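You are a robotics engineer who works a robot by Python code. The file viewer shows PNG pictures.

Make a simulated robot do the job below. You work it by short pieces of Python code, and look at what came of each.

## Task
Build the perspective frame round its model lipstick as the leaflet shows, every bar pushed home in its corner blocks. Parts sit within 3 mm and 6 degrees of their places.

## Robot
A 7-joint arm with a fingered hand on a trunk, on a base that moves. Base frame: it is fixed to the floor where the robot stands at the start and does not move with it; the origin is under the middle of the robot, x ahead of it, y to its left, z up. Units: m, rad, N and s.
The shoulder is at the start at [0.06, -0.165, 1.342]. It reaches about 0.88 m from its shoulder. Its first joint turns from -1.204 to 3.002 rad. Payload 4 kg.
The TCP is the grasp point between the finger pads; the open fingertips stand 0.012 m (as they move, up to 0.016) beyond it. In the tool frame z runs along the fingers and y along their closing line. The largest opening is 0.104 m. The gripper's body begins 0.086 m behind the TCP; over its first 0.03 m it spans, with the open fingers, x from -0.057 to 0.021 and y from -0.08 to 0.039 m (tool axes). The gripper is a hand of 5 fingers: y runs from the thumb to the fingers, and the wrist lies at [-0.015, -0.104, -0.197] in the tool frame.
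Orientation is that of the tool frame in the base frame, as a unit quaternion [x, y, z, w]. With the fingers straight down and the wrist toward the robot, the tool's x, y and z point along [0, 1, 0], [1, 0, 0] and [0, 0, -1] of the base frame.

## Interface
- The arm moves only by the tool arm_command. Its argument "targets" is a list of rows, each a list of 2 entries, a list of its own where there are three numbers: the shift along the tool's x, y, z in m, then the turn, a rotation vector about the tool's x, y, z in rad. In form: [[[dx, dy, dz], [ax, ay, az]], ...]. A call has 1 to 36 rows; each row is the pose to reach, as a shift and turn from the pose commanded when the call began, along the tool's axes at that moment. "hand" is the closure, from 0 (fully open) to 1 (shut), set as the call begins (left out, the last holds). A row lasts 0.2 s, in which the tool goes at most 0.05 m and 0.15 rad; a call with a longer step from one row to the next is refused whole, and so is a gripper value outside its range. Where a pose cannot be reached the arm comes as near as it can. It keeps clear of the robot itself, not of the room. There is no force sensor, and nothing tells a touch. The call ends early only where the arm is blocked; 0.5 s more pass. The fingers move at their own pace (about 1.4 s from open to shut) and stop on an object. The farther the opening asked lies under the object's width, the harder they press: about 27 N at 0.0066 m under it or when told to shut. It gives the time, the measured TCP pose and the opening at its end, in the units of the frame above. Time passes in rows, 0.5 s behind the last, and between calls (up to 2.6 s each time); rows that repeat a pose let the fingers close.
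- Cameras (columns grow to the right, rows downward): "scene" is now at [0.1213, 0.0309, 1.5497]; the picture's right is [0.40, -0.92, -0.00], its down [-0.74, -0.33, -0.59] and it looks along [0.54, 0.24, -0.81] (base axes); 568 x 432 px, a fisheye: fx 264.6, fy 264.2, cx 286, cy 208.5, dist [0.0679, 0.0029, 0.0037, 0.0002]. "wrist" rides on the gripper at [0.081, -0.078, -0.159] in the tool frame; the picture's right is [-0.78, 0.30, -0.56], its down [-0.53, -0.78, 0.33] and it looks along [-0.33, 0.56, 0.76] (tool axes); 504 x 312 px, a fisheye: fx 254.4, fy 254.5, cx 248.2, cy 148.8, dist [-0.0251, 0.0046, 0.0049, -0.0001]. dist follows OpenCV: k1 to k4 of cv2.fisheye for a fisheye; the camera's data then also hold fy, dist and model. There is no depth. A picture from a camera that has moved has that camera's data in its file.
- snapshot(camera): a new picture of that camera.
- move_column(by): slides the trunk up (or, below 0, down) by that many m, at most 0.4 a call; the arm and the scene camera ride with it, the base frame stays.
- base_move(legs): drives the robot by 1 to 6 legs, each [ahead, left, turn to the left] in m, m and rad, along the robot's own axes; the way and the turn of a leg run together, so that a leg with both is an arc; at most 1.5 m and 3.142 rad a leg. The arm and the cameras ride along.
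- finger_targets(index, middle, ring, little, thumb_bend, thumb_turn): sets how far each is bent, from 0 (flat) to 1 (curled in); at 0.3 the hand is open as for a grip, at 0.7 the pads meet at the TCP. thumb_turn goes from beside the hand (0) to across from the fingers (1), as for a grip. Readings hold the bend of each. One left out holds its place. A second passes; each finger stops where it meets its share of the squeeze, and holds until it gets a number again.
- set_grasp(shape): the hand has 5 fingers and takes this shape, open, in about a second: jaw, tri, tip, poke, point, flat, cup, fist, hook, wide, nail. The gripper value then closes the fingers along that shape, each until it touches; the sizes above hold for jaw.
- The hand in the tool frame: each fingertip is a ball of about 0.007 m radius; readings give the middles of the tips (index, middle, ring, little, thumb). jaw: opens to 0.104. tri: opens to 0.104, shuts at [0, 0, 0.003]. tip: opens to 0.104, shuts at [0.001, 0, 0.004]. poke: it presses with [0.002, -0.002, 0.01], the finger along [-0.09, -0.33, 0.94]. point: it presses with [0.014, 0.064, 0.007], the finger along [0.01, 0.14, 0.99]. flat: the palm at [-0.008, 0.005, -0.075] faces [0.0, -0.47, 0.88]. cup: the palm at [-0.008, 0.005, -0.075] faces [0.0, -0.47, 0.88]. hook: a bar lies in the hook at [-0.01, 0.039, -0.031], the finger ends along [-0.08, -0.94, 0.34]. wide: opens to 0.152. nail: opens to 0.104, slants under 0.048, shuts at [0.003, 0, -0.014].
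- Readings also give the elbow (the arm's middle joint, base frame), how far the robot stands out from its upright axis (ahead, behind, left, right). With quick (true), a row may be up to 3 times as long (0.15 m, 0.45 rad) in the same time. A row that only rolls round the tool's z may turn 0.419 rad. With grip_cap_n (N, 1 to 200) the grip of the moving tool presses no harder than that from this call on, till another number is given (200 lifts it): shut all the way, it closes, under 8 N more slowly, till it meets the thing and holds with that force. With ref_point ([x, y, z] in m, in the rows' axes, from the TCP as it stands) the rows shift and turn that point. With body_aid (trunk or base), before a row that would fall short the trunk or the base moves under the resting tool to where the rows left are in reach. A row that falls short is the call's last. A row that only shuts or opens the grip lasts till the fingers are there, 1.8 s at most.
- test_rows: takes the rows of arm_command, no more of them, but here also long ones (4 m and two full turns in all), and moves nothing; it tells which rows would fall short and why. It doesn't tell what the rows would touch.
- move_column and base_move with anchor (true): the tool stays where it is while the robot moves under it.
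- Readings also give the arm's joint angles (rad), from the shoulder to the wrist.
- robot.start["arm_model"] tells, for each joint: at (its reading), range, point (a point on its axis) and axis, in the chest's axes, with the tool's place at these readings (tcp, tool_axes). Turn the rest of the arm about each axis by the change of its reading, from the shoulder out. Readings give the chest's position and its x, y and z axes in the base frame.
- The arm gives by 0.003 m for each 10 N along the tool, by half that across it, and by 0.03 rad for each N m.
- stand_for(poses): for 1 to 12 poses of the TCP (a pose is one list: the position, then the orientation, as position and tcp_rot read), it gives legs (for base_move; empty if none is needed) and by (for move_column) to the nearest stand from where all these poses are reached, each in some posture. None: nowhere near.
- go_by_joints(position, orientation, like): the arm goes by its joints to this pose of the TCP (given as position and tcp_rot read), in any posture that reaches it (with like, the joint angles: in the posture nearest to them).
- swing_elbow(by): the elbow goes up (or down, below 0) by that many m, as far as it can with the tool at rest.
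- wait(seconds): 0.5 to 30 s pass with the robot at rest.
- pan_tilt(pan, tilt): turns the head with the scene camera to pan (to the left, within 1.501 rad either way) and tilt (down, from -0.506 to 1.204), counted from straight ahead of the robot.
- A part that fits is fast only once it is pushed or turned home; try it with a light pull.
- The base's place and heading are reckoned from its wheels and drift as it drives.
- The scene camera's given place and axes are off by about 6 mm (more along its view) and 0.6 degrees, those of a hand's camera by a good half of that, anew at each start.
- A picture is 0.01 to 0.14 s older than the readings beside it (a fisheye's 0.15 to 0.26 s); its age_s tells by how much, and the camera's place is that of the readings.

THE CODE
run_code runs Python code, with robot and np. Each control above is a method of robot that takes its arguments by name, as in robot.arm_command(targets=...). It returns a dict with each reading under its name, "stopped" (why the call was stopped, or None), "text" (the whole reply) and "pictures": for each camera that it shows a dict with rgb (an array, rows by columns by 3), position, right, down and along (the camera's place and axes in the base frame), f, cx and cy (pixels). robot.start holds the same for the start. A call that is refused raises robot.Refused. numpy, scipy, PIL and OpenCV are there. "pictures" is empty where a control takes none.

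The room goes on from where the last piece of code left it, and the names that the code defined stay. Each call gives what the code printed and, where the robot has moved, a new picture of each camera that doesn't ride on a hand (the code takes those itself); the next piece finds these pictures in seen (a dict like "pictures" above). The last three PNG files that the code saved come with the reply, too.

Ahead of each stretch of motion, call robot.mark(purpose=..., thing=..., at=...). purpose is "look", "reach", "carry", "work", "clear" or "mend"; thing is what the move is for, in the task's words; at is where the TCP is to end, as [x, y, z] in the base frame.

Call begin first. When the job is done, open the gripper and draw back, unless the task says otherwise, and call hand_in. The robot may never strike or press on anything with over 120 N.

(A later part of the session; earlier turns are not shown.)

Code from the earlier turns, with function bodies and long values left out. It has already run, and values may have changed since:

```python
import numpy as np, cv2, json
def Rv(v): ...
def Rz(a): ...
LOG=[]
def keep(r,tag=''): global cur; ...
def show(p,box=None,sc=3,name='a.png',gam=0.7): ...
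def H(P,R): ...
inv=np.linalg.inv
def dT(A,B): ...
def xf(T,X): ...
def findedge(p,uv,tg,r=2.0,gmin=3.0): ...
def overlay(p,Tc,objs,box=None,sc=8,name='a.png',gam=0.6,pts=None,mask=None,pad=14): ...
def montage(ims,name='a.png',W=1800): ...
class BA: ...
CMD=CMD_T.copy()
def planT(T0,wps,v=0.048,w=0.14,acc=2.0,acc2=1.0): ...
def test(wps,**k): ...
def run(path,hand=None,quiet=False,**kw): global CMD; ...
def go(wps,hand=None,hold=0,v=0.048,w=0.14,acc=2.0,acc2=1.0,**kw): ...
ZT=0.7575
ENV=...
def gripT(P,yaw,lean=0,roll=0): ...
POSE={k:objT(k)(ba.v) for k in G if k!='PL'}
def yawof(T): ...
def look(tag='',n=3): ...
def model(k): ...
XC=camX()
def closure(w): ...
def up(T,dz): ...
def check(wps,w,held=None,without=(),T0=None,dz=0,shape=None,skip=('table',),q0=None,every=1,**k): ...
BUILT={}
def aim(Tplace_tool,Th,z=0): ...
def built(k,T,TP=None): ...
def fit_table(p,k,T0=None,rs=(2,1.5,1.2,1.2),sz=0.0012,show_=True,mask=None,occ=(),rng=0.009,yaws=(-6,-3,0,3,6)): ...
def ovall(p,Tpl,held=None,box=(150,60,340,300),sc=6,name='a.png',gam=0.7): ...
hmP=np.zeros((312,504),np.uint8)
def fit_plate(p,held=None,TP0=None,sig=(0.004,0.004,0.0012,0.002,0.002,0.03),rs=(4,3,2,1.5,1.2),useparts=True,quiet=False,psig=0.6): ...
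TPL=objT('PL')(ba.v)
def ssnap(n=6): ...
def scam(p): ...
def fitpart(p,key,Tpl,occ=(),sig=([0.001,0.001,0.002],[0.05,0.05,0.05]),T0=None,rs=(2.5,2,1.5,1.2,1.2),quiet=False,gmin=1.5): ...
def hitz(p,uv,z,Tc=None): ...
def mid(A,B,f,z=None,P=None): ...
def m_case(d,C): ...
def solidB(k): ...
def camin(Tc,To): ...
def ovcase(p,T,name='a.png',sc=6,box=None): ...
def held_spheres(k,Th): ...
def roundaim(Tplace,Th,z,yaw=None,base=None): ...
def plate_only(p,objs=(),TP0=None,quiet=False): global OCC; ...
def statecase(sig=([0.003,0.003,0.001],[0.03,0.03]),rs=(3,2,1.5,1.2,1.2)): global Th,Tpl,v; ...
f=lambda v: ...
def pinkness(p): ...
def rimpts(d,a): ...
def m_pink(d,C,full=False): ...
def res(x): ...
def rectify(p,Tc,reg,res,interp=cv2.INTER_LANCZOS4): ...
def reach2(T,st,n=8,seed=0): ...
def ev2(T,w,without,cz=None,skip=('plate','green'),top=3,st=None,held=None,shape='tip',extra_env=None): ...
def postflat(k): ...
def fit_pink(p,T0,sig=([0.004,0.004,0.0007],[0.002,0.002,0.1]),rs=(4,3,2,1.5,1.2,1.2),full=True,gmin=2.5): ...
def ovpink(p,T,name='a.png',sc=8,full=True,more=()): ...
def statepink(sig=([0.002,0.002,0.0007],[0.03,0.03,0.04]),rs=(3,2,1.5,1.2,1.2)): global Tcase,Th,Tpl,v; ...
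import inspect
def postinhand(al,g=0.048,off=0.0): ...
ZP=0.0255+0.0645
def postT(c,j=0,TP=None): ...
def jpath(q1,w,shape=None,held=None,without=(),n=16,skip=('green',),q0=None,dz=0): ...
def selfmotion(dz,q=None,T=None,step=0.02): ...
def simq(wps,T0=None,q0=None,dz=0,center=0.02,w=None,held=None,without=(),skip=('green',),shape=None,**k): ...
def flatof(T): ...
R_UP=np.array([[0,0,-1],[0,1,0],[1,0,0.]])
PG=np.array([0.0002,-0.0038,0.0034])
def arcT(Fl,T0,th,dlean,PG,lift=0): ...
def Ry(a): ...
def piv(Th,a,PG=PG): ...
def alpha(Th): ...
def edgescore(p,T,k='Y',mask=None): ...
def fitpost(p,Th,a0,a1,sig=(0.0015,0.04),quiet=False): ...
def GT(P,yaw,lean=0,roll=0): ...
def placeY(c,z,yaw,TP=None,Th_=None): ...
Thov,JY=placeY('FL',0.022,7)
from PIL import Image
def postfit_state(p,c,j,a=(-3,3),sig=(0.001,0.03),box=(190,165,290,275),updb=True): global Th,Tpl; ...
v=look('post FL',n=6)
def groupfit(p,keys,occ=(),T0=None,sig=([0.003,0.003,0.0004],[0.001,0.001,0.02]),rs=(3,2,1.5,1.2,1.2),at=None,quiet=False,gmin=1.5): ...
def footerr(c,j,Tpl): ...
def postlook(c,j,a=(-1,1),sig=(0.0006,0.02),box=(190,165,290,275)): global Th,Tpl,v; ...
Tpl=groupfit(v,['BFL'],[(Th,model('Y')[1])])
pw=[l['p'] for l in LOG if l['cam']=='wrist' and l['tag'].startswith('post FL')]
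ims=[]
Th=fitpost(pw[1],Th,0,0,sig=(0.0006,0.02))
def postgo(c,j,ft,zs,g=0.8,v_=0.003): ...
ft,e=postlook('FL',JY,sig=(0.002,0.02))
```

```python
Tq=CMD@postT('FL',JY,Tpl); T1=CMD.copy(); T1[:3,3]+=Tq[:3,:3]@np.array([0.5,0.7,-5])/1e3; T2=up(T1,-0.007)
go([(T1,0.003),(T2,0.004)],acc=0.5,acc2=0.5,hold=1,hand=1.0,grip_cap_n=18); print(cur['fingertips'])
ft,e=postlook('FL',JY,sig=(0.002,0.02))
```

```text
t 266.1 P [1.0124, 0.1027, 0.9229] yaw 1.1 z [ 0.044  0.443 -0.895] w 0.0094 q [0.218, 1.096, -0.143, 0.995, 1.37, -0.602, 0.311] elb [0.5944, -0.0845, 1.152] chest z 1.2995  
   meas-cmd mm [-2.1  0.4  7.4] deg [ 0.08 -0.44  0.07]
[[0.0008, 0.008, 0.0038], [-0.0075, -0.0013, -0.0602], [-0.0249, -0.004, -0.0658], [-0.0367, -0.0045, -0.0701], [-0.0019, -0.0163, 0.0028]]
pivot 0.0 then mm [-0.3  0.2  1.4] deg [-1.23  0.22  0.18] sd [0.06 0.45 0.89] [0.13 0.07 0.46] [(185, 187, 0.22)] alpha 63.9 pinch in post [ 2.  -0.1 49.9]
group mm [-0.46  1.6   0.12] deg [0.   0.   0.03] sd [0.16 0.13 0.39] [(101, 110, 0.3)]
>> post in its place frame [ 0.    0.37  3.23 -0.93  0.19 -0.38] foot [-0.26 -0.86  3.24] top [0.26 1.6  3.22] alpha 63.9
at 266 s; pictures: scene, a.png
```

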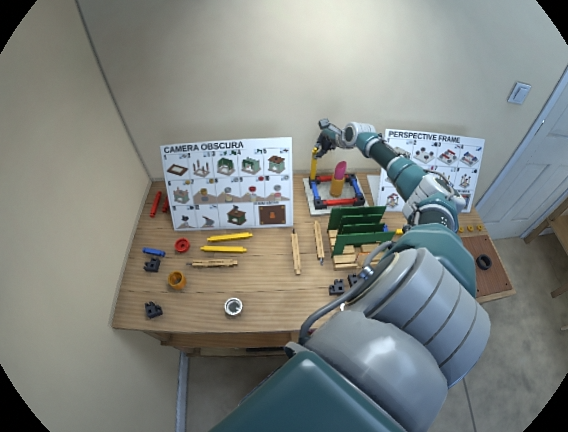

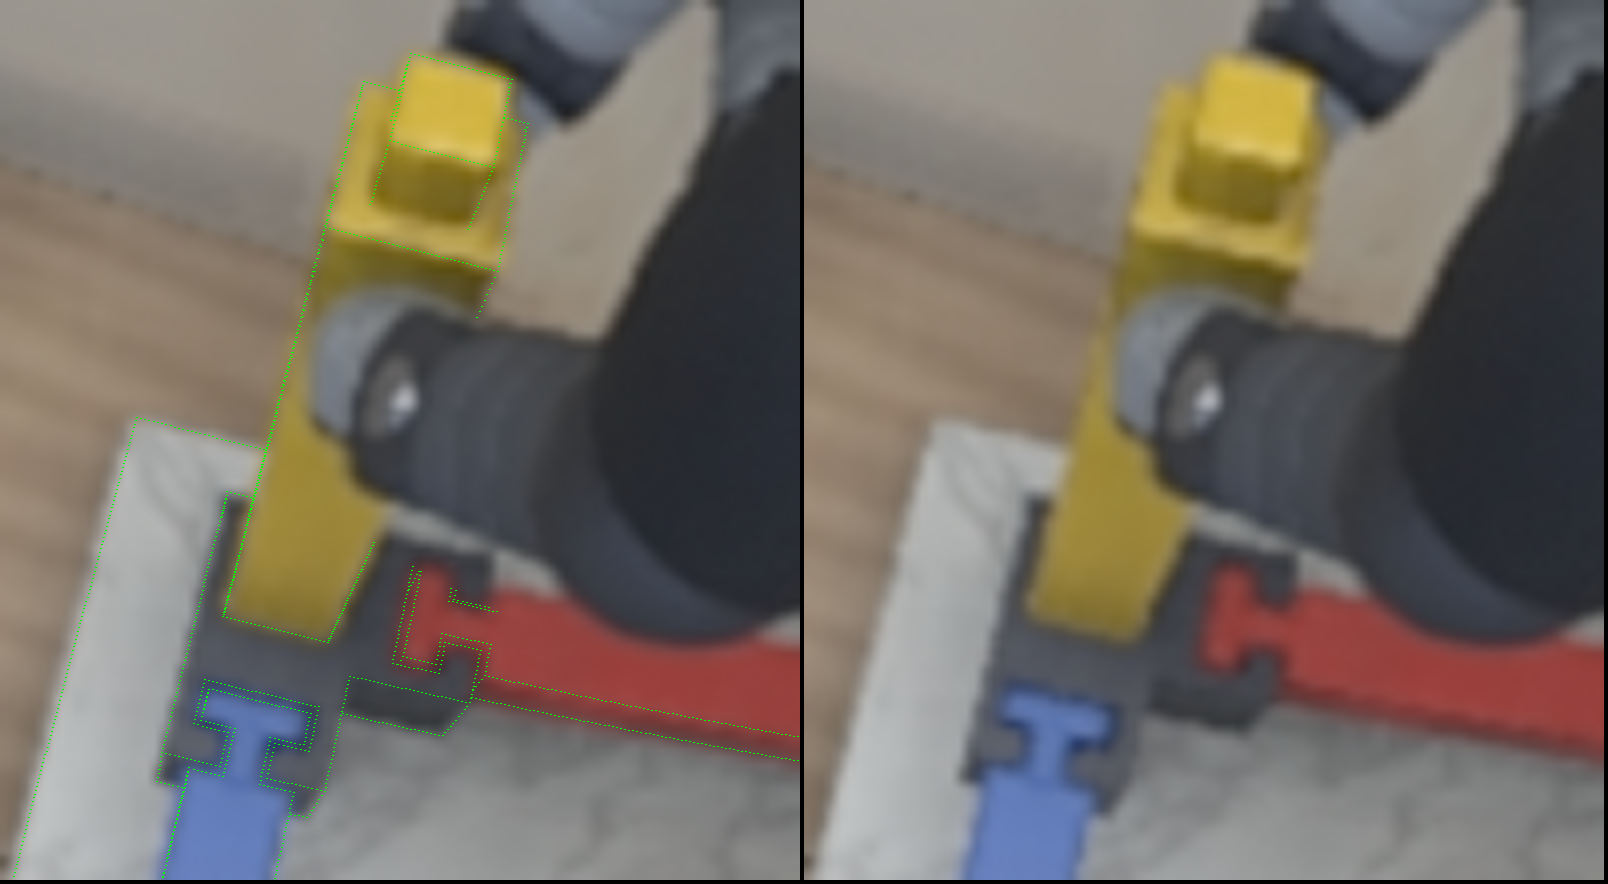

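```python
s=ssnap(16); Tc=scam(s)
Wp=v['T']@Th
objs=[(TPL,*model('P'))]+[(TPL@T,*model(k[0])) for k,T in BUILT.items()]+[(Wp,*model('Y'))]
montage([overlay(s,Tc,objs,box=(298,135,338,200),sc=16,name=None),show(s,(298,135,338,200),16,None,0.7)],'a.png')
```

```text
at 266 s; pictures: a.png
```

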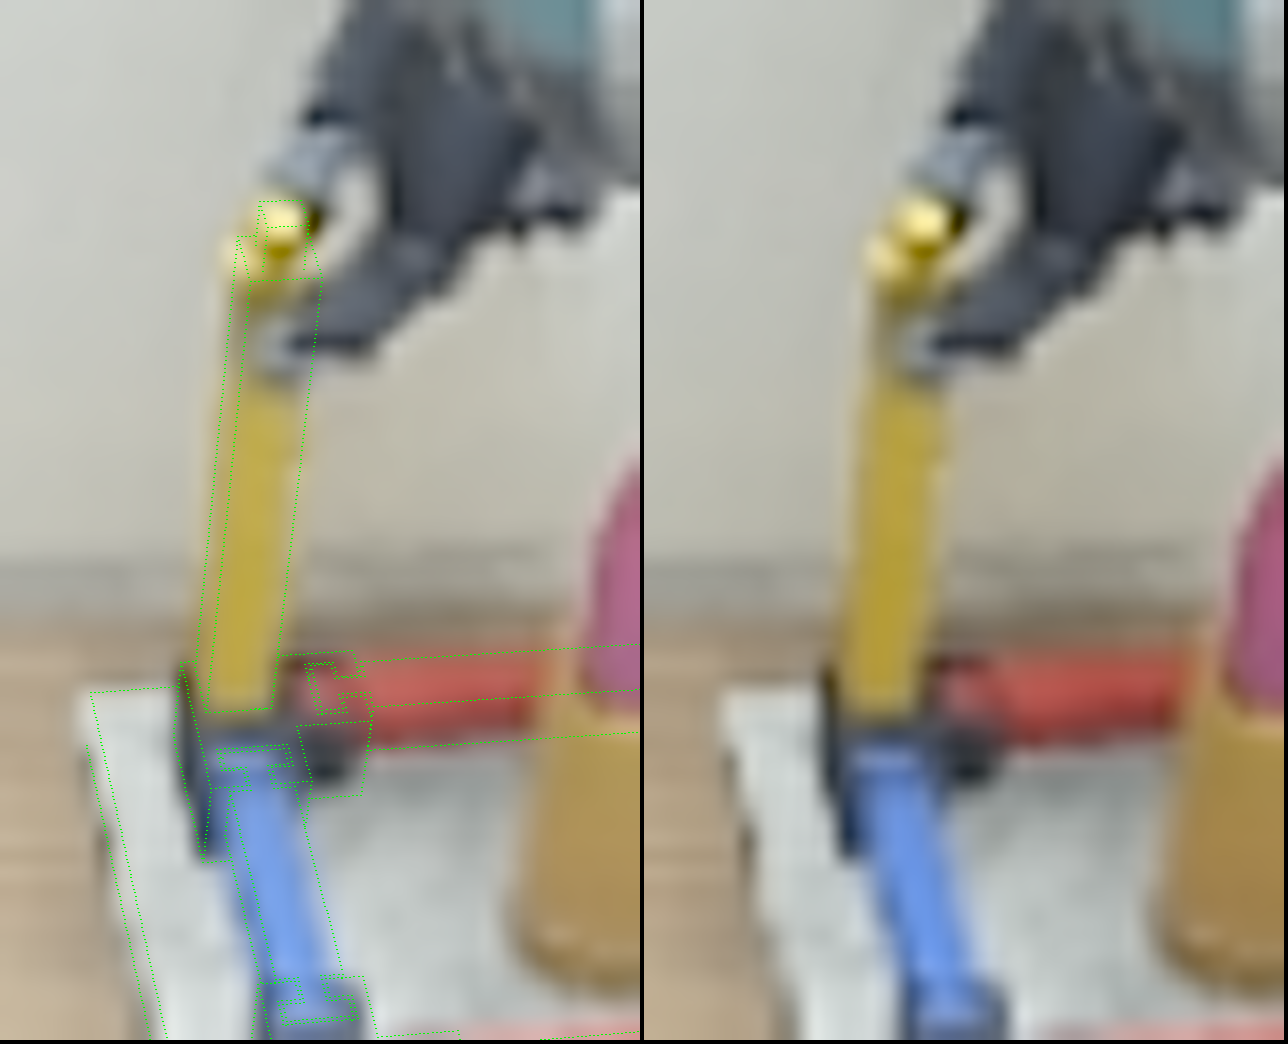

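```python
built('YFL',BUILT['BFL']@H([0,0,ZP],Rz(90*JY))); HELD=None
T0=CMD.copy(); A=up(T0,0.007); Bq=up(T0,0.055); Bq[:3,3]+=[-0.004,-0.004,0]
Cq=GT([0.90,0.125,0.99],5,-12,-2.6)
robot.mark(purpose='clear',thing='let go of the first yellow post',at=Cq[:3,3].tolist())
check([A,Bq,Cq],0.04,skip=('table','green'),v=0.03)
path=[up(T0,0.004),A,A]+planT(A,[(Bq,0.025),Cq],v=0.04)
run(path+[path[-1]],hand=closure(0.04))
v=look('YFL free',n=8); show(v,name='b.png',sc=3)
Tpl=fit_plate(v,None); Ty=fitpart(v,'YFL',Tpl,sig=([0.001,0.001,0.003],[0.01,0.01,0.05]))
ovall(v,Tpl,None,box=(170,110,300,240),sc=8)
```

```text
0:5 YFLa/tip | 1:6 YFLa/tip | 2:16 YFLb/tip | 3:20 YFLb/tip | 4:27 YFLb/tip | 5:46 YFLb/tip | 6:55 CO/tip | 7:52 CO/tip | 8:52 CO/tip | joint margin 0.63 [-0.49  1.27  0.38  1.72  0.88 -0.87  0.98]
t 269.5 P [0.8973, 0.1268, 0.9897] yaw 4.5 z [ 0.029  0.211 -0.977] w 0.0412 q [-0.546, 1.309, 0.391, 1.737, 0.871, -0.84, 1.03] elb [0.5592, -0.1567, 1.2232] chest z 1.301  
   meas-cmd mm [-2.7  1.8 -0.3] deg [-0.   -0.13  0.07]
plate moved mm [-0.9  2.3 -1.2] deg [0.04 0.05 0.05] sd [0.12 0.14 0.33] tex 23 0.24 [(201, 201, 0.13), (94, 101, 0.32), None, (131, 135, 0.34), (112, 114, 0.19), (46, 46, 0.36), (144, 145, 0.16), (73, 74, 0.16), (53, 53, 0.34), (44, 48, 0.29)]
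YFL vs BUILT [ 0.37 -0.05  0.79  0.04  0.02 -1.36] sd [0.44 0.8  1.72] [0.52 0.4  1.41] [(52, 57, 0.16)]
at 270 s; pictures: scene, b.png, a.png
```

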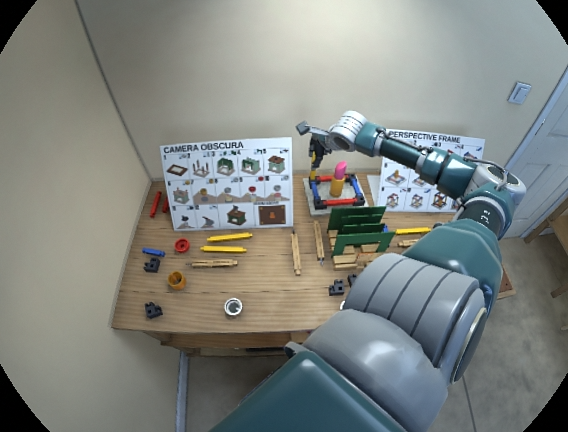

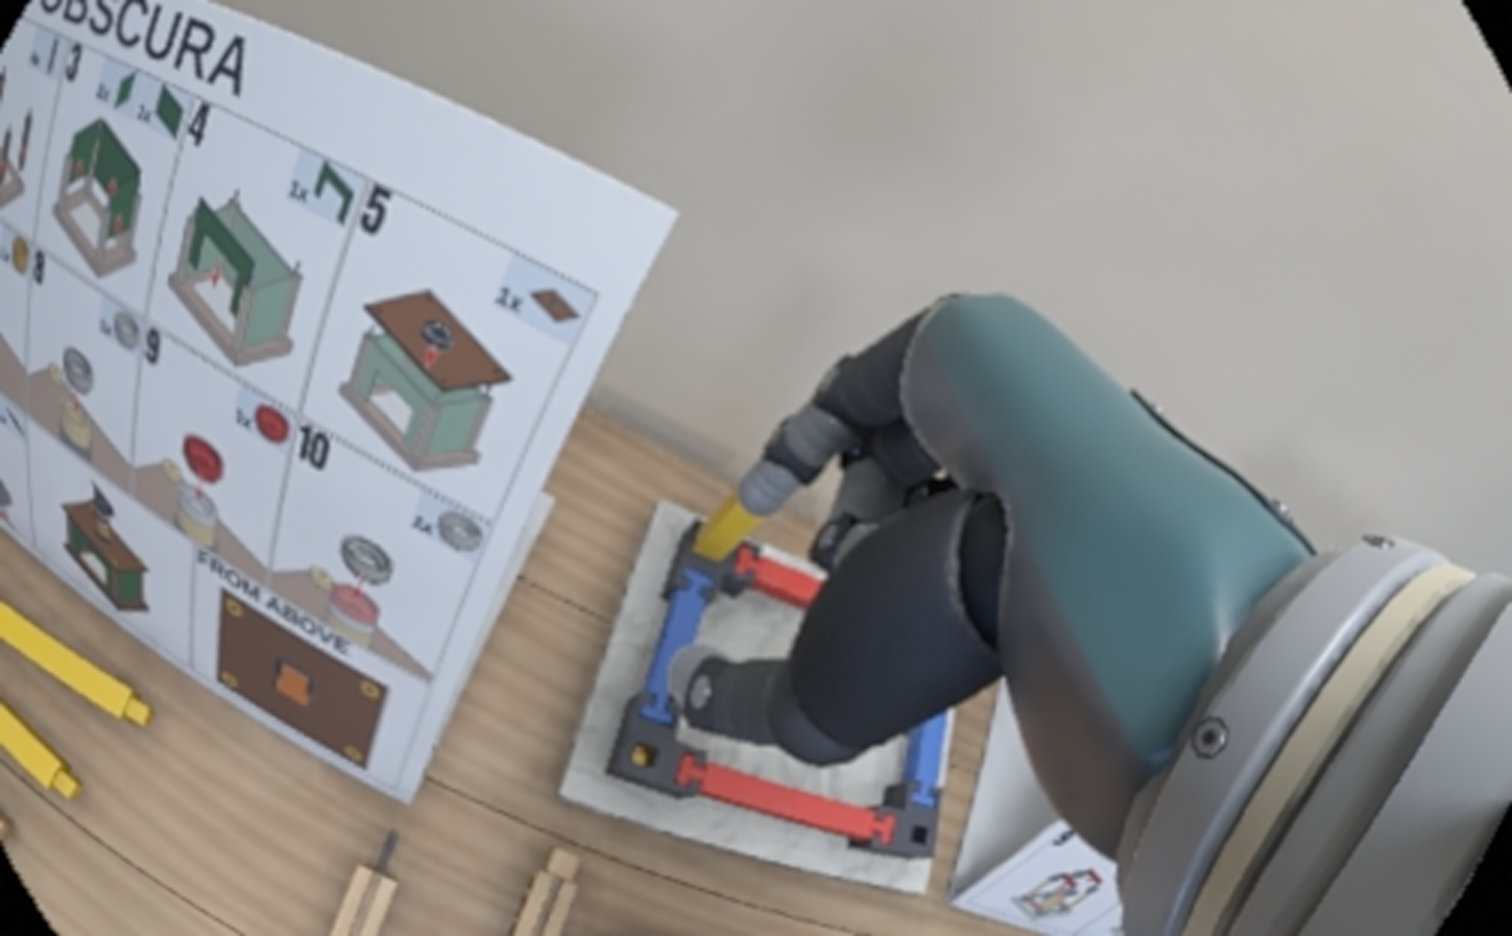

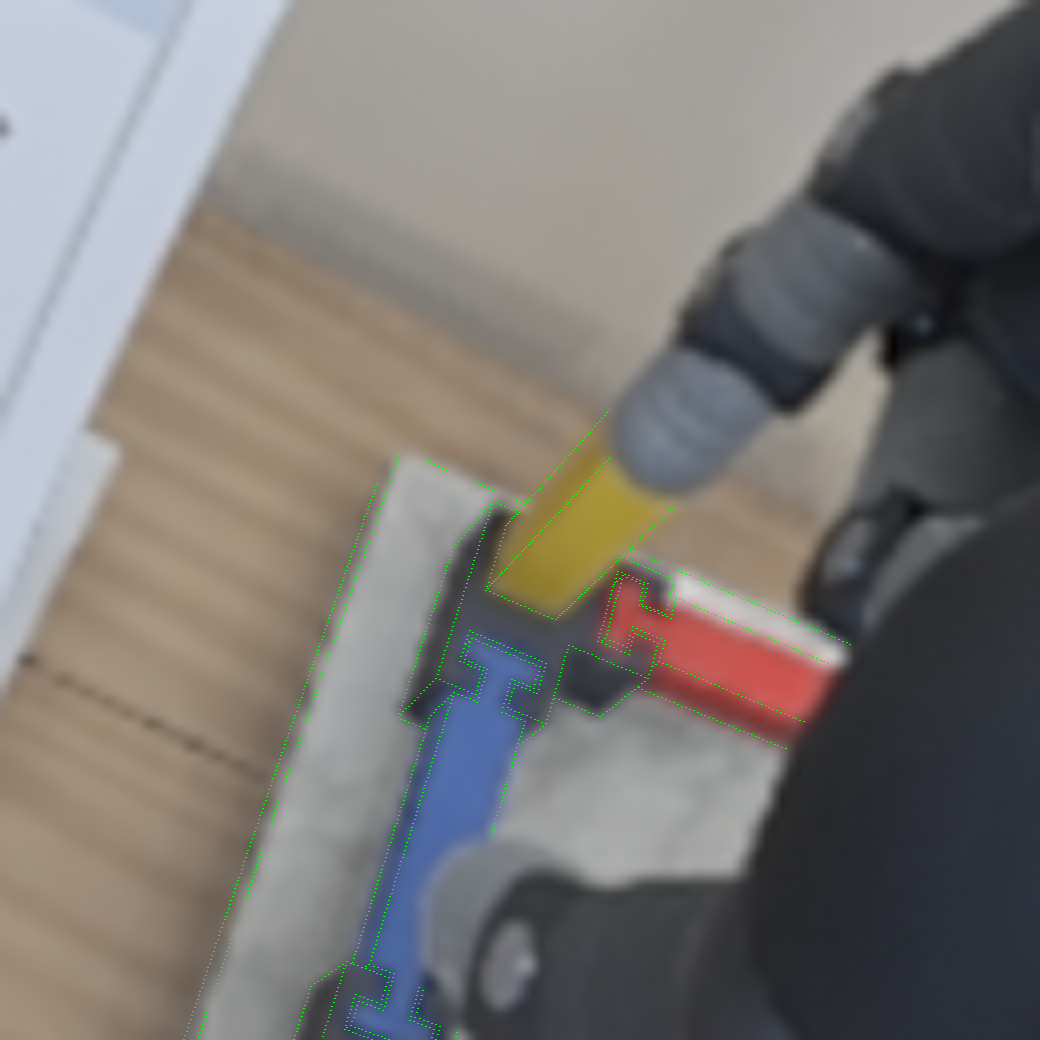

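```python
vYFL=v
for k in ['Y1','Y2']:
  for end in (+1,-1):
    for ln,ro in ((0,-2.6),(0,3),(-10*end,0),(10*end,0)):
        T=postflat(k)@gripT([0.052*end,0,0.014],90,ln,ro)
        for cz in (1.30,):
            s=ev2(T,0.026,[k],cz=cz,skip=('plate','green','table'),top=3)
            print(k,'right' if end>0 else 'left',ln,ro,s[0],s[2])
print(ENV['CO'][0].round(3),ENV['wp1'][0].round(3))
```

```text
Y1 right 0 -2.6 yaw 9 err 0/0 marg 0.88 [(0, 'CO', 'finger'), (10, 'Y2a', 'tip'), (14, 'Y2b', 'tip')]
Y1 right 0 3 yaw 9 err 0/0 marg 0.86 [(-4, 'CO', 'finger'), (13, 'Y2a', 'tip'), (17, 'Y2b', 'tip')]
Y1 right -10 0 yaw 9 err 0/0 marg 0.74 [(-2, 'CO', 'finger'), (12, 'Y2a', 'tip'), (15, 'Y2b', 'tip')]
Y1 right 10 0 yaw 9 err 0/0 marg 0.71 [(-2, 'CO', 'finger'), (10, 'Y2a', 'tip'), (15, 'Y2b', 'tip')]
Y1 left 0 -2.6 yaw 9 err 0/0 marg 0.65 [(-3, 'Y2a', 'tip'), (1, 'Y2b', 'tip'), (8, 'CO', 'finger')]
Y1 left 0 3 yaw 9 err 0/0 marg 0.76 [(-2, 'Y2a', 'tip'), (3, 'Y2b', 'tip'), (4, 'CO', 'finger')]
Y1 left 10 0 yaw 9 err 0/0 marg 0.50 [(-3, 'Y2a', 'tip'), (2, 'Y2b', 'tip'), (6, 'CO', 'finger')]
Y1 left -10 0 yaw 9 err 0/0 marg 0.77 [(-3, 'Y2a', 'tip'), (2, 'Y2b', 'tip'), (6, 'CO', 'finger')]
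Y2 right 0 -2.6 yaw 0 err 0/0 marg 0.55 [(-3, 'wp1', 'tip'), (6, 'Y1a', 'tip'), (11, 'Y1b', 'tip')]
Y2 right 0 3 yaw 0 err 0/0 marg 0.65 [(0, 'wp1', 'tip'), (4, 'Y1a', 'tip'), (9, 'Y1b', 'tip')]
Y2 right -10 0 yaw 0 err 0/0 marg 0.71 [(-1, 'wp1', 'tip'), (5, 'Y1a', 'tip'), (10, 'Y1b', 'tip')]
Y2 right 10 0 yaw 0 err 0/0 marg 0.58 [(-2, 'wp1', 'tip'), (5, 'Y1a', 'tip'), (9, 'Y1b', 'tip')]
Y2 left 0 -2.6 yaw 0 err 0/0 marg 0.63 [(0, 'Y1a', 'tip'), (0, 'Y1b', 'tip'), (4, 'wp1', 'tip')]
Y2 left 0 3 yaw 0 err 0/0 marg 0.65 [(-2, 'Y1b', 'tip'), (-1, 'Y1a', 'tip'), (7, 'wp1', 'tip')]
Y2 left 10 0 yaw 0 err 0/0 marg 0.52 [(-1, 'Y1b', 'tip'), (0, 'Y1a', 'tip'), (6, 'wp1', 'tip')]
Y2 left -10 0 yaw 0 err 0/0 marg 0.51 [(-1, 'Y1a', 'tip'), (-1, 'Y1b', 'tip'), (5, 'wp1', 'tip')]
[[-0.477  0.072 -0.876  0.876]
 [-0.04  -0.997 -0.06   0.391]
 [-0.878  0.006  0.479  0.889]
 [ 0.     0.     0.     1.   ]] [[ 0.086  0.996  0.     0.66 ]
 [-0.996  0.086  0.     0.435]
 [ 0.     0.     1.     0.768]
 [ 0.     0.     0.     1.   ]]
at 270 s; pictures: none, as the robot has not moved
```

```python
GRY=gripT([0.052,0.0005,0.014],90,0,-4); Tpick=postflat('Y1')@GRY; Tpre=up(Tpick,0.035)
a=mid(CMD,Tpre,0.5,P=[0.80,0.19,0.935]); b=mid(CMD,Tpre,0.9,P=[0.765,0.30,0.85])
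wp=[a,b,Tpre]; check(wp+[Tpick],0.03,without=['Y1'],skip=('table','green'))
if test(wp+[Tpick]):
    robot.mark(purpose='reach',thing='second yellow post',at=Tpick[:3,3].tolist())
    go(wp,hand=closure(0.027),hold=1); print(cur['fingertips'])
    v=look('pre Y1',n=5); Tp=fit_table(v,'Y1'); T2_=fit_table(v,'Y2',show_=False); show(v,name='b.png',sc=3)
```

```text
0:49 CO/finger | 1:40 CO/finger | 2:35 CO/finger | 3:47 CO/finger | 4:53 CO/finger | 5:50 CO/finger | 6:43 CO/finger | 7:30 CO/finger | 8:13 CO/finger | 9:2 CO/finger | 10:-1 CO/finger | joint margin 0.53 [ 0.21  0.61 -0.56  1.53 -0.05 -1.12  1.27]
11 rows: ok
t 271.9 P [0.7655, 0.3392, 0.8065] yaw 9.0 z [ 0.069  0.01  -0.998] w 0.0272 q [0.229, 0.661, -0.564, 1.648, 0.0, -1.222, 1.257] elb [0.5452, 0.008, 1.0354] chest z 1.2995  
   meas-cmd mm [-3.2  2.3 -0.8] deg [-0.07  0.01 -0.07]
[[-0.0003, 0.0195, 0.0035], [-0.0092, -0.0047, -0.0473], [-0.0255, -0.0076, -0.0552], [-0.0365, -0.0079, -0.0617], [0.0001, -0.0205, 0.0037]]
Y1 moved [-0.3  2.6 -0.8  0.  -0.  -0.1] sd [0.19 0.14 0.39] [(337, 340, 0.13)]
Y2 moved [-0.1  2.5 -1.1  0.   0.  -0. ] sd [0.07 0.1  0.22] [(410, 418, 0.13)]
at 272 s; pictures: scene, a.png, b.png
```

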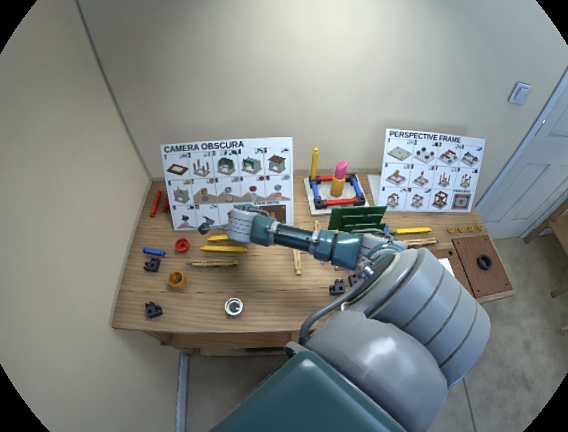

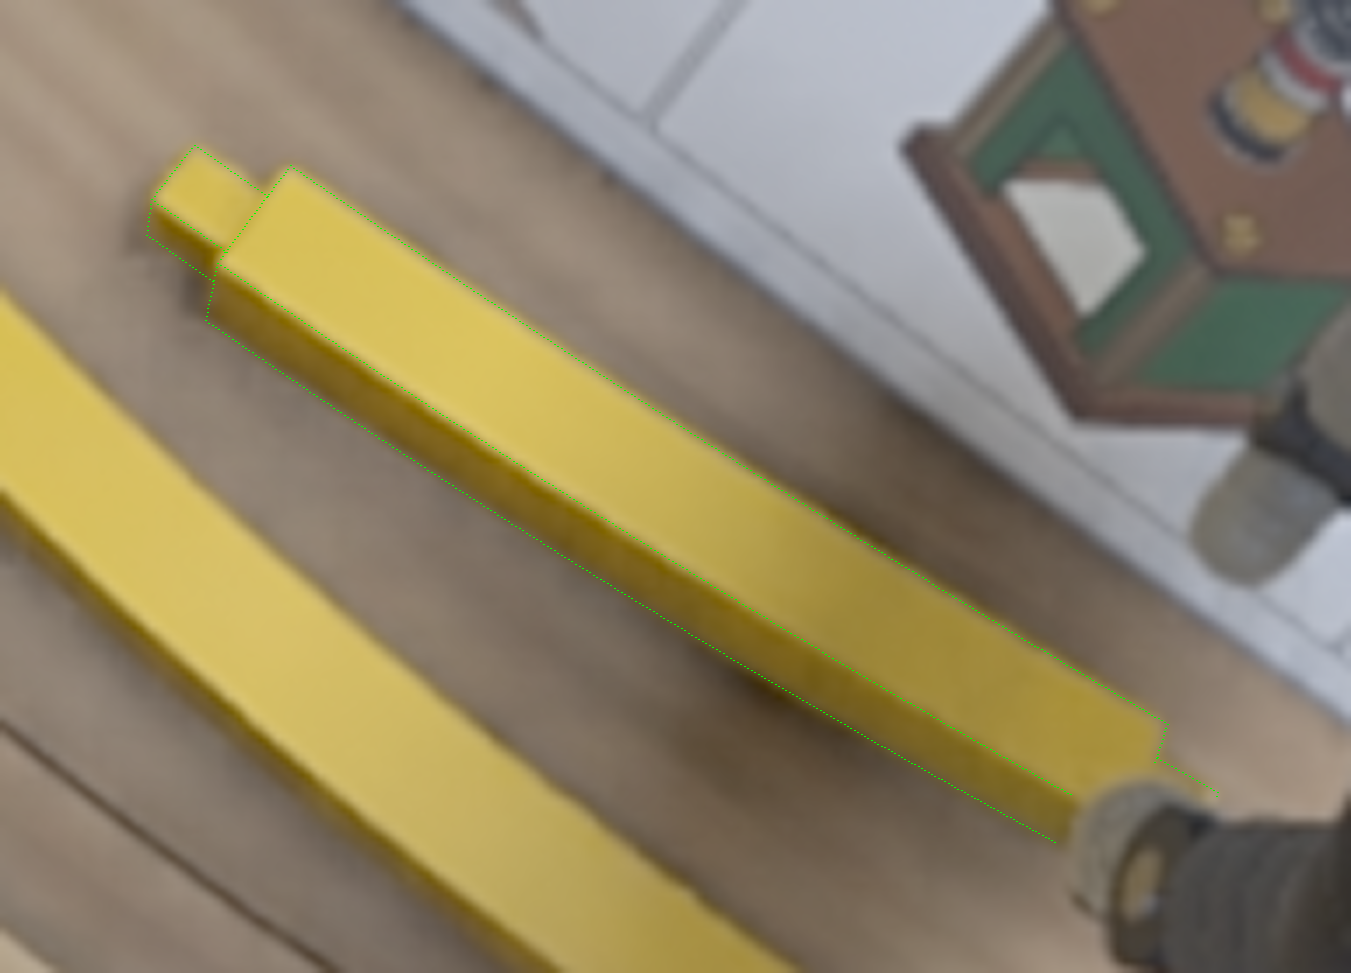

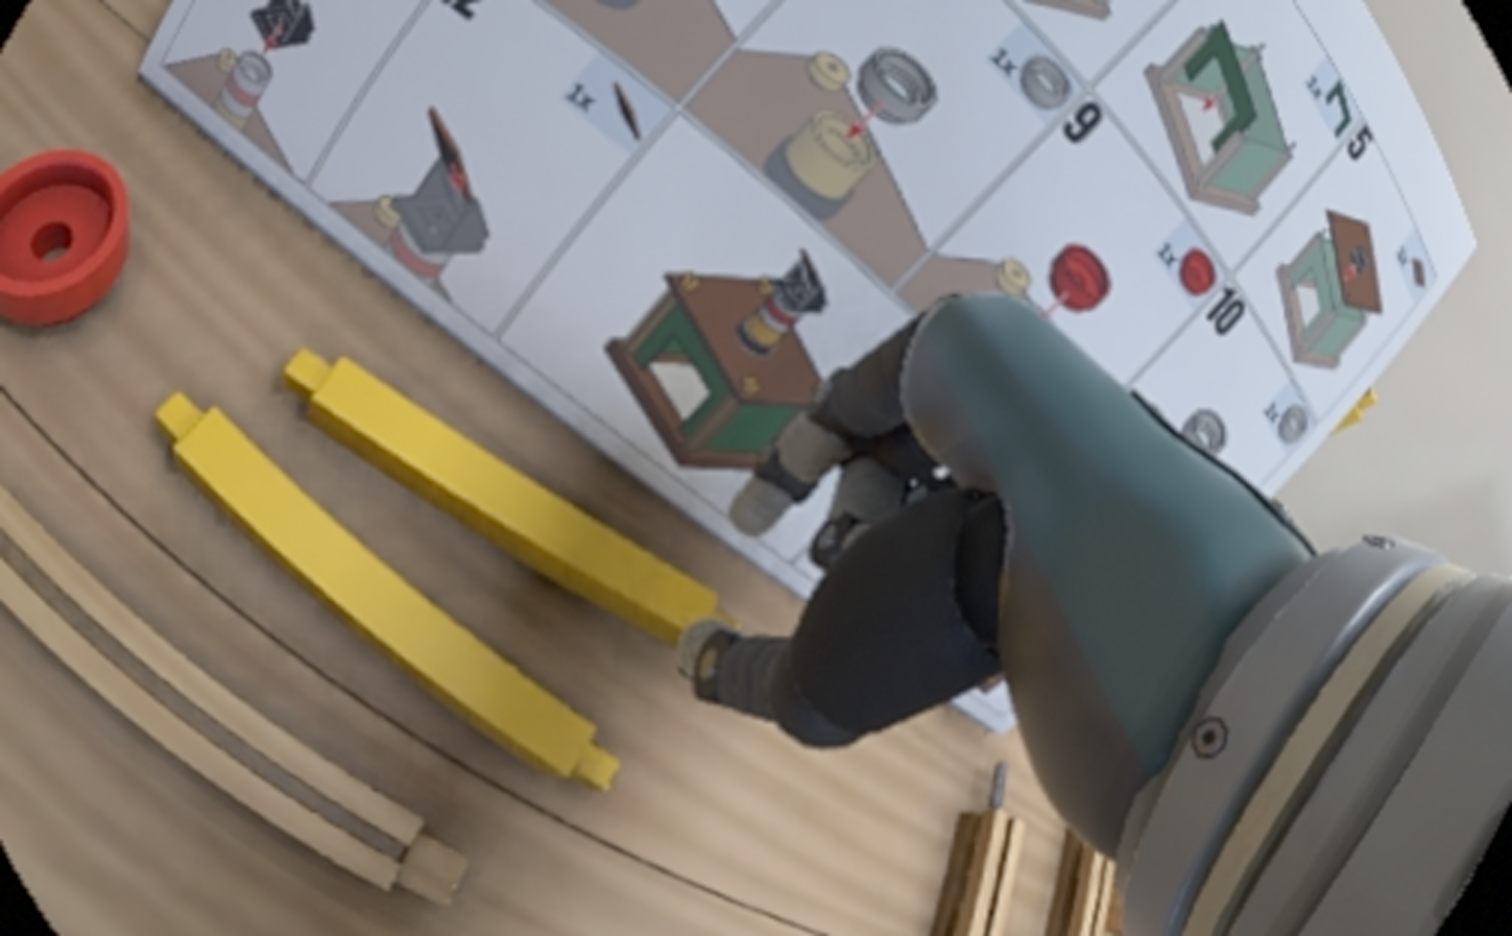

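```python
vY1=v; POSE['Y2']=v['T']@T2_
print(hitz(v,np.array([[140,82],[480,352],[1005,735]])/3.,ZT,v['T']@XC).round(3))
Bd=ENV['CO'][0]; print(xf(Bd,np.array([[0.152,0.2,0.004],[0.152,0,0.004],[0.152,-0.2,0.004]])).round(3))
print(hitz(v,np.array([[0,560],[200,745],[390,888],[0,480],[420,822],[468,858]])/3.,ZT+0.018,v['T']@XC).round(3))
R_UPR=np.array([[0,0,1],[0,1,0],[-1,0,0.]])
Fl=flatof(CMD@Tp); Tg=Fl@GRY; print('to go',dT(Tg,CMD).round(1),np.linalg.det(R_UPR))
```

```text
[[0.783 0.595 0.758]
 [0.799 0.43  0.758]
 [0.818 0.17  0.758]]
[[0.814 0.186 0.759]
 [0.8   0.385 0.758]
 [0.785 0.585 0.757]]
[[0.653 0.483 0.776]
 [0.656 0.419 0.776]
 [0.656 0.366 0.776]
 [0.666 0.497 0.776]
 [0.674 0.368 0.776]
 [0.673 0.354 0.776]]
to go [  2.7   0.2 -35.1   0.   -0.   -0.1] 1.0
at 272 s; pictures: none, as the robot has not moved
```

```python
def grabpost(k,Tg,Fl,end,cap=2,w=None):
    global v,Th,HELD,PG
    wp=[(up(Tg,0.016),0.015),(Tg,0.01)]
    if not test(wp): raise Exception('reach')
    go(wp,acc=1,acc2=1,hand=None if w is None else closure(w))
    run([CMD]*3,hand=1.0,grip_cap_n=cap); ft_=np.array(cur['fingertips']); print(ft_[[0,4]]); PG=(ft_[0]+ft_[4])/2
    v=look('grip '+k,n=5); Th=fit_table(v,k,T0=v['T']@inv(CMD)@Fl@H([0,0,0.00776],R_UPR if end>0 else R_UP),rng=0.004,yaws=(-2,0,2),sz=0.001)
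    print('pinch in post',(xf(inv(Th),PG[None])[0]*1e3).round(1),'alpha',alpha(Th)); HELD=k; POSE.pop(k)
grabpost('Y1',Tg,Fl,+1)
```

```text
6 rows: ok
t 273.1 P [0.7686, 0.3395, 0.7744] yaw 9.0 z [ 0.068  0.012 -0.998] w 0.0273 q [0.222, 0.621, -0.574, 1.541, -0.042, -1.131, 1.276] elb [0.5351, 0.0138, 1.0254] chest z 1.2999  
   meas-cmd mm [-2.8  2.4  2.2] deg [0.09 0.02 0.04]
t 274.6 P [0.7682, 0.3398, 0.7745] yaw 9.0 z [ 0.064  0.011 -0.998] w 0.0115 q [0.223, 0.621, -0.574, 1.539, -0.038, -1.131, 1.272] elb [0.5351, 0.0138, 1.0254] chest z 1.2998  
   meas-cmd mm [-3.2  2.7  2.3] deg [-0.01  0.26  0.04]
[[ 0.0005  0.0103  0.0045]
 [ 0.0005 -0.0166  0.0027]]
Y1 moved [-1.4 -1.5  0.5  0.  -0.1 -0.2] sd [0.22 0.16 0.39] [(382, 390, 0.19)]
pinch in post [-1.9 -0.5 50.3] alpha 179.97918413217576
at 275 s; pictures: scene, a.png
```

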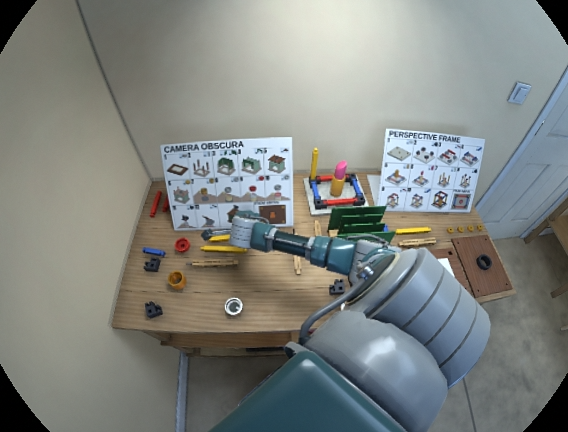

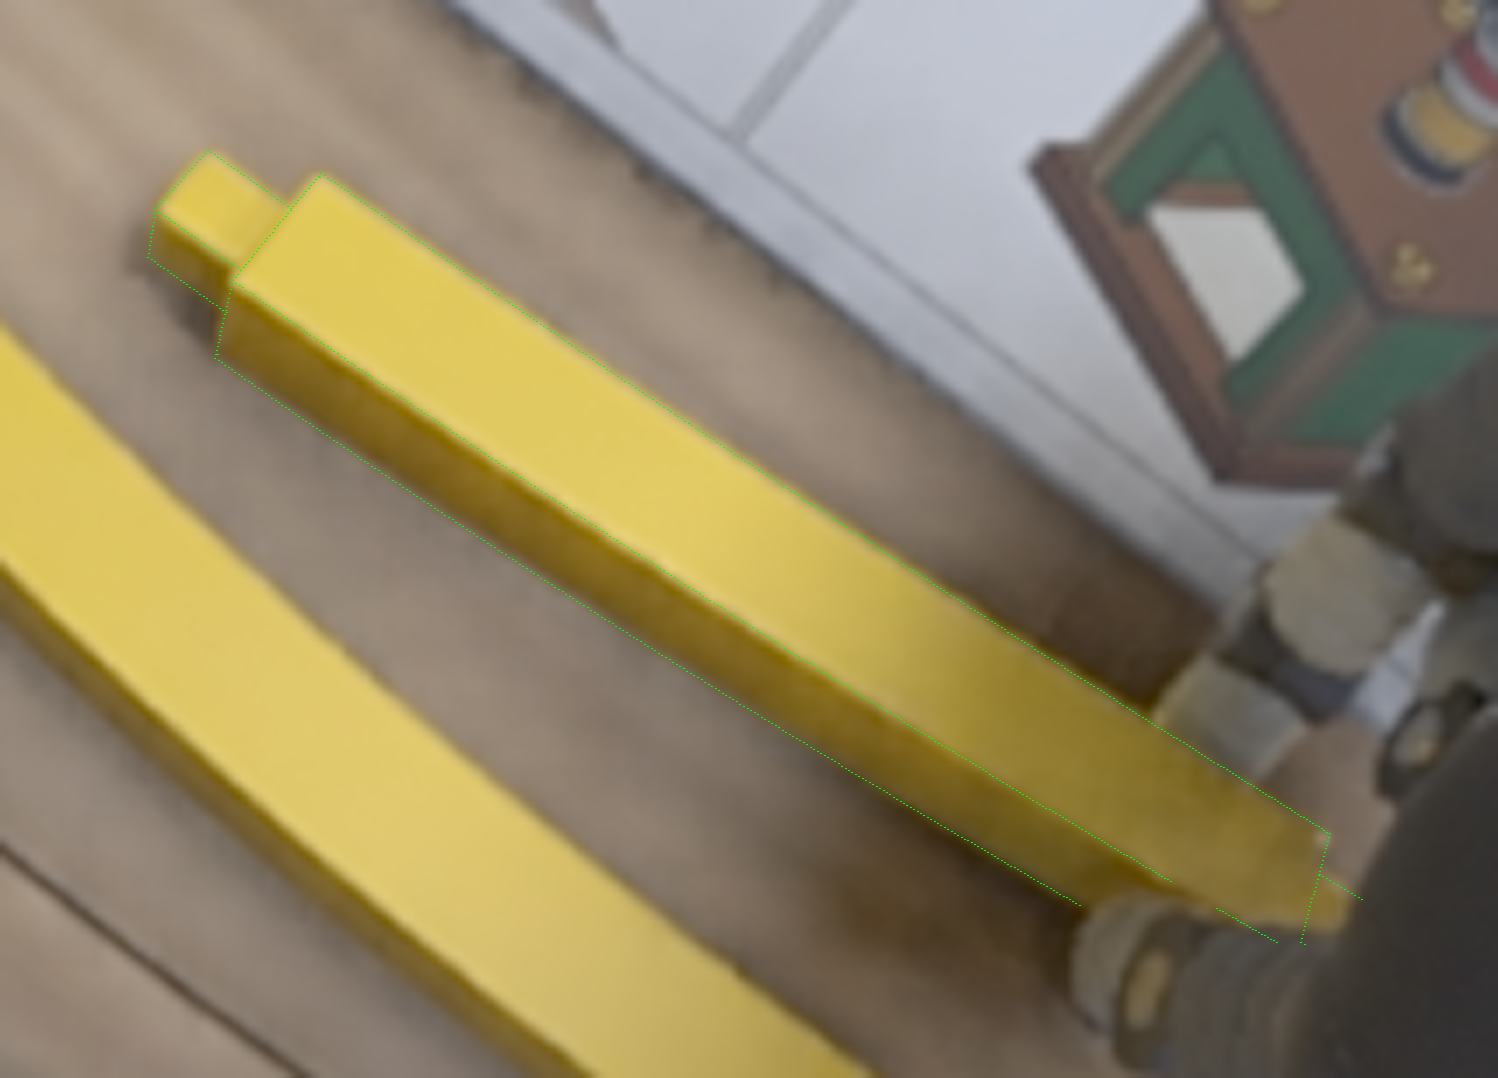

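```python
wp=[GT([0.770,0.333,0.81],9,0,-4),GT([0.775,0.31,0.885],9,0,-4),GT([0.79,0.22,0.94],9,0,-4)]
check(wp,0.016,skip=('table','green'),v=0.03)
if test(wp,v=0.03):
    robot.mark(purpose='carry',thing='second yellow post: raise it upright',at=wp[-1][:3,3].tolist())
    go(wp,v=0.03,hold=1); print(cur['fingertips'])
    v=look('hang Y1',n=5); Th=fitpost(v,Th,-90,-20); W=v['T']@Th; print('incline',np.degrees(np.arcsin(W[2,2])),'foot z',(xf(W,np.array([[0,0,-0.0763]]))[0,2]-ZT)*1e3)
    overlay(v,XC,[(Th,*model('Y'))],box=(110,130,290,240),sc=7,mask=hmP)
```

```text
0:1 CO/finger | 1:8 CO/finger | 2:20 CO/finger | 3:32 CO/finger | 4:43 CO/finger | 5:52 CO/finger | 6:58 CO/finger | 7:63 CO/finger | 8:67 CO/finger | 9:70 CO/finger | 10:70 CO/finger | joint margin 0.48 [-0.06  1.12 -0.21  2.04  0.38 -1.27  1.25]
11 rows: ok
t 277.3 P [0.7882, 0.2222, 0.9418] yaw 9.1 z [ 0.069  0.013 -0.998] w 0.0109 q [-0.047, 1.122, -0.216, 2.049, 0.377, -1.286, 1.248] elb [0.5698, -0.1148, 1.1445] chest z 1.2986  
   meas-cmd mm [-1.8  2.2  1.8] deg [0.09 0.02 0.1 ]
[[0.0012, 0.009, 0.0039], [-0.0087, -0.0031, -0.0506], [-0.0253, -0.0059, -0.0583], [-0.0353, -0.0077, -0.0648], [-0.0002, -0.0147, 0.0032]]
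pivot -90.0 then mm [ 0.7  0.7 -3.1] deg [-2.1  -0.47  4.47] sd [0.4  0.44 0.81] [0.16 0.13 0.85] [(199, 207, 0.27)] alpha 89.6 pinch in post [-3.1 -1.3 53.4]
incline 87.90764455720233 foot z 49.68628920927465
at 277 s; pictures: scene, a.png
```

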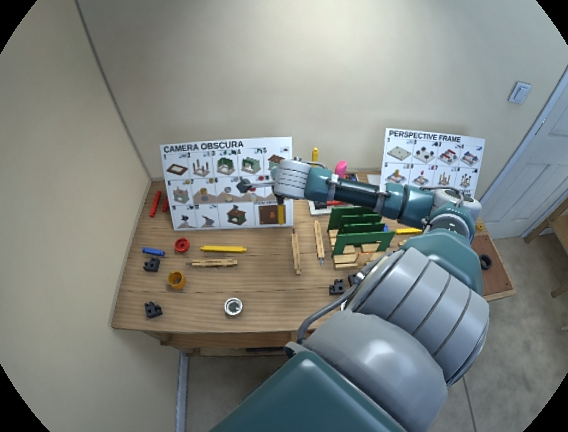

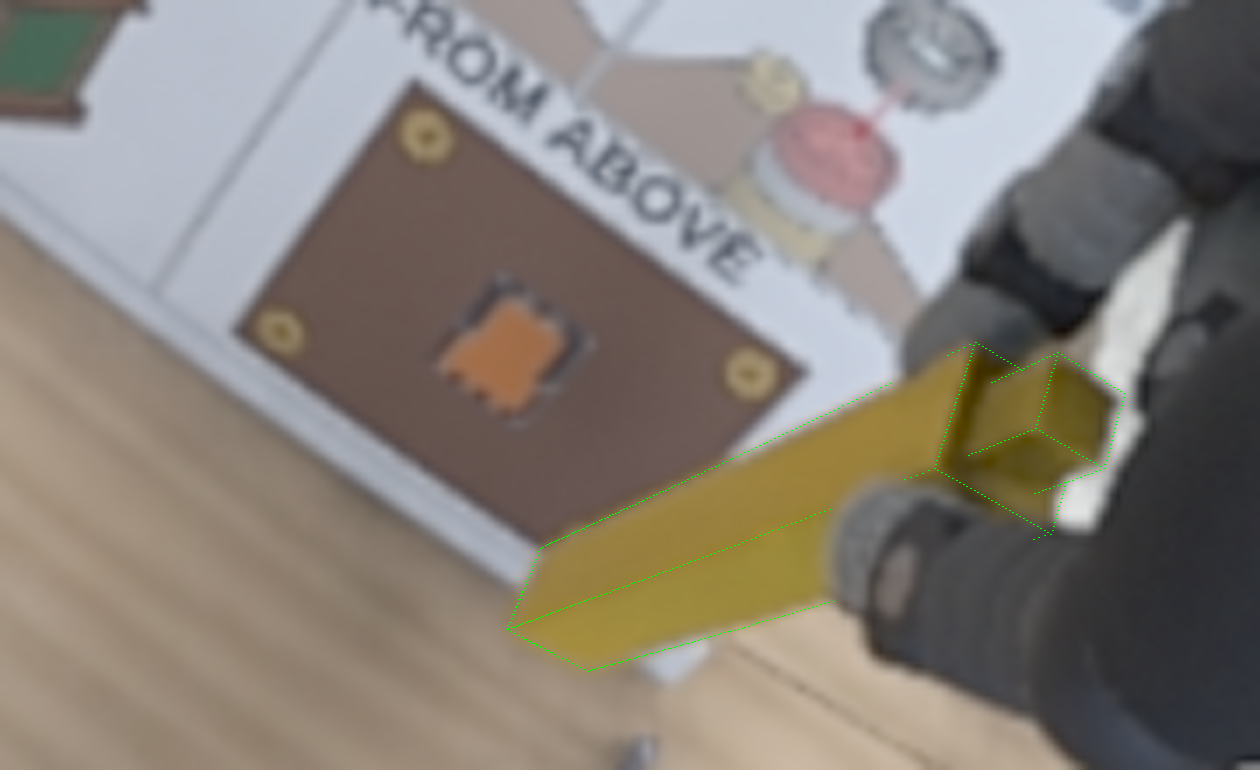

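```python
Th=fitpost(v,Th,-2,2)
Thov,JY=placeY('FR',0.021,7); print(JY,Thov[:3,3].round(3),yawof(Thov))
z=Thov[2,3]+0.012
wp=[mid(CMD,Thov,0.3,P=[0.835,0.11,z]),mid(CMD,Thov,0.6,P=[0.875,-0.02,z]),mid(CMD,Thov,0.9,P=[0.945,-0.062,z]),Thov]
check(wp,0.016,held=('Y',Th),skip=('table','green'),v=0.04); test(wp,v=0.04)
print(ev2(placeY('FR',-0.003,7)[0],0.036,[],skip=('plate','green','table'),top=4))
```

```text
pivot 0.0 then mm [ 0.8  0.8 -1.6] deg [-0.26  0.15  1.73] sd [0.41 0.42 0.75] [0.14 0.13 0.83] [(199, 205, 0.21)] alpha 89.7 pinch in post [-4.  -2.2 55. ]
2 [ 1.029 -0.051  0.946] 5.152663143256425
0:31 CO/held | 1:27 CO/held | 2:24 CO/held | 3:42 wp3/held | 4:35 BNLa/held | 5:31 BNLa/held | 6:28 RBneara/held | 7:21 RBneara/held | 8:17 RBneara/held | 9:17 UBrighta/held | 10:13 UBrighta/held | 11:9 UBrighta/held | 12:8 BFRa/held | 13:7 BFRa/held | joint margin 0.39 [ 0.18  1.19  0.    0.86  1.13 -0.79  0.06]
14 rows: ok
('yaw 5 err 0/0 marg 0.77', [0.2, 1.2, -0.1, 0.8, 1.2, -0.7, 0.0], [(19, 'back', 'finger'), (21, 'PF', 'palm'), (51, 'pink', 'tip'), (74, 'case', 'tip')])
at 277 s; pictures: scene
```

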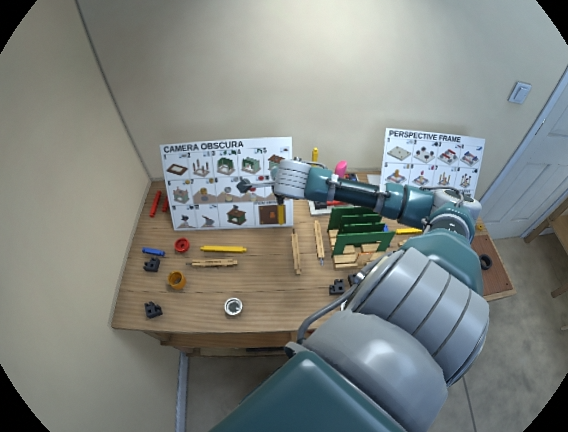

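```python
def fitpost(p,Th,a0,a1,sig=(0.0015,0.04),quiet=False,y0=-0.0005):
    global PG
    ft_=np.array(p['rd']['fingertips']); PG=(ft_[0]+ft_[4])/2
    Th=Th@H([0,xf(inv(Th),PG[None])[0,1]-y0,0],np.eye(3))
    s=[(edgescore(p,piv(Th,a,PG)),a) for a in np.arange(a0,a1+.1,1.0)]; a=max(s)[1]; T=piv(Th,a,PG)
    E,B=model('Y'); c=xf(inv(T),PG[None])[0]; T1=T@H(c,np.eye(3))
    b=BA(); b.add('o',np.zeros(6),np.r_[sig[0],0.00015,sig[0],np.broadcast_to(sig[1],3)])
    f=lambda v:H(T1[:3,3]+T1[:3,:3]@v['o'][:3],T1[:3,:3]@Rv(v['o'][3:]))@H(-c,np.eye(3))
    b.edge(p,['o'],lambda v:XC,f,lambda v:(E,B),mask=hmP,gmin=1.5); b.solve((3,2,1.5,1.2,1.2)); T=f(b.v)
    if not quiet: print('pivot',a,'then mm',(b.v['o'][:3]*1e3).round(1),'deg',np.degrees(b.v['o'][3:]).round(2),'sd',(b.sd('o')[:3]*1e3).round(2),np.degrees(b.sd('o')[3:]).round(2),b.stats(),'alpha %.1f'%alpha(T),'pinch in post',(xf(inv(T),PG[None])[0]*1e3).round(1))
    return T
Th=fitpost(v,Th,0,0,sig=(0.004,0.04))
Thov,JY=placeY('FR',0.021,7); z=Thov[2,3]+0.012
wp=[mid(CMD,Thov,0.3,P=[0.83,0.11,z]),mid(CMD,Thov,0.6,P=[0.875,-0.02,z]),mid(CMD,Thov,0.9,P=[0.945,-0.062,z]),Thov]
robot.mark(purpose='carry',thing='second yellow post to the far-right corner block',at=placeY('FR',0,7)[0][:3,3].tolist())
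go(wp,v=0.04,hand=1.0,grip_cap_n=10,hold=1); print(cur['fingertips'])
ft,e=postlook('FR',JY,a=(-5,5),sig=(0.002,0.04),box=(140,165,290,260))
```

```text
pivot 0.0 then mm [-1.2  0.1  2.1] deg [ 0.35 -0.34  1.03] sd [0.17 0.15 0.31] [0.11 0.1  0.85] [(199, 203, 0.24)] alpha 89.4 pinch in post [-2.8 -0.6 53. ]
t 281.4 P [1.03, -0.0521, 0.9435] yaw 4.3 z [ 0.032  0.005 -0.999] w 0.0072 q [0.206, 1.264, -0.182, 0.881, 1.22, -0.73, 0.15] elb [0.6034, -0.1073, 1.196] chest z 1.2978  
   meas-cmd mm [-0.9 -0.2 -0.2] deg [-0.44 -0.14  0.17]
[[0.0011, 0.0077, 0.0047], [-0.0077, -0.0016, -0.058], [-0.0259, -0.0048, -0.0651], [-0.0376, -0.005, -0.0712], [-0.0002, -0.0134, 0.0029]]
pivot 4.0 then mm [-0.1  0.  -0.4] deg [-0.83  0.86 -1.55] sd [0.2  0.14 0.3 ] [0.08 0.09 0.82] [(206, 216, 0.23)] alpha 94.2 pinch in post [-2.6 -0.5 53.2]
group mm [-0.47  1.54  0.01] deg [-0.01  0.    0.18] sd [0.15 0.16 0.38] [(123, 132, 0.22)]
>> post in its place frame [-3.26 -1.95 20.28 -0.63  4.47 -1.46] foot [-9.22 -2.71 20.52] top [ 2.69 -1.19 20.04] alpha 94.2
at 281 s; pictures: scene, a.png
```

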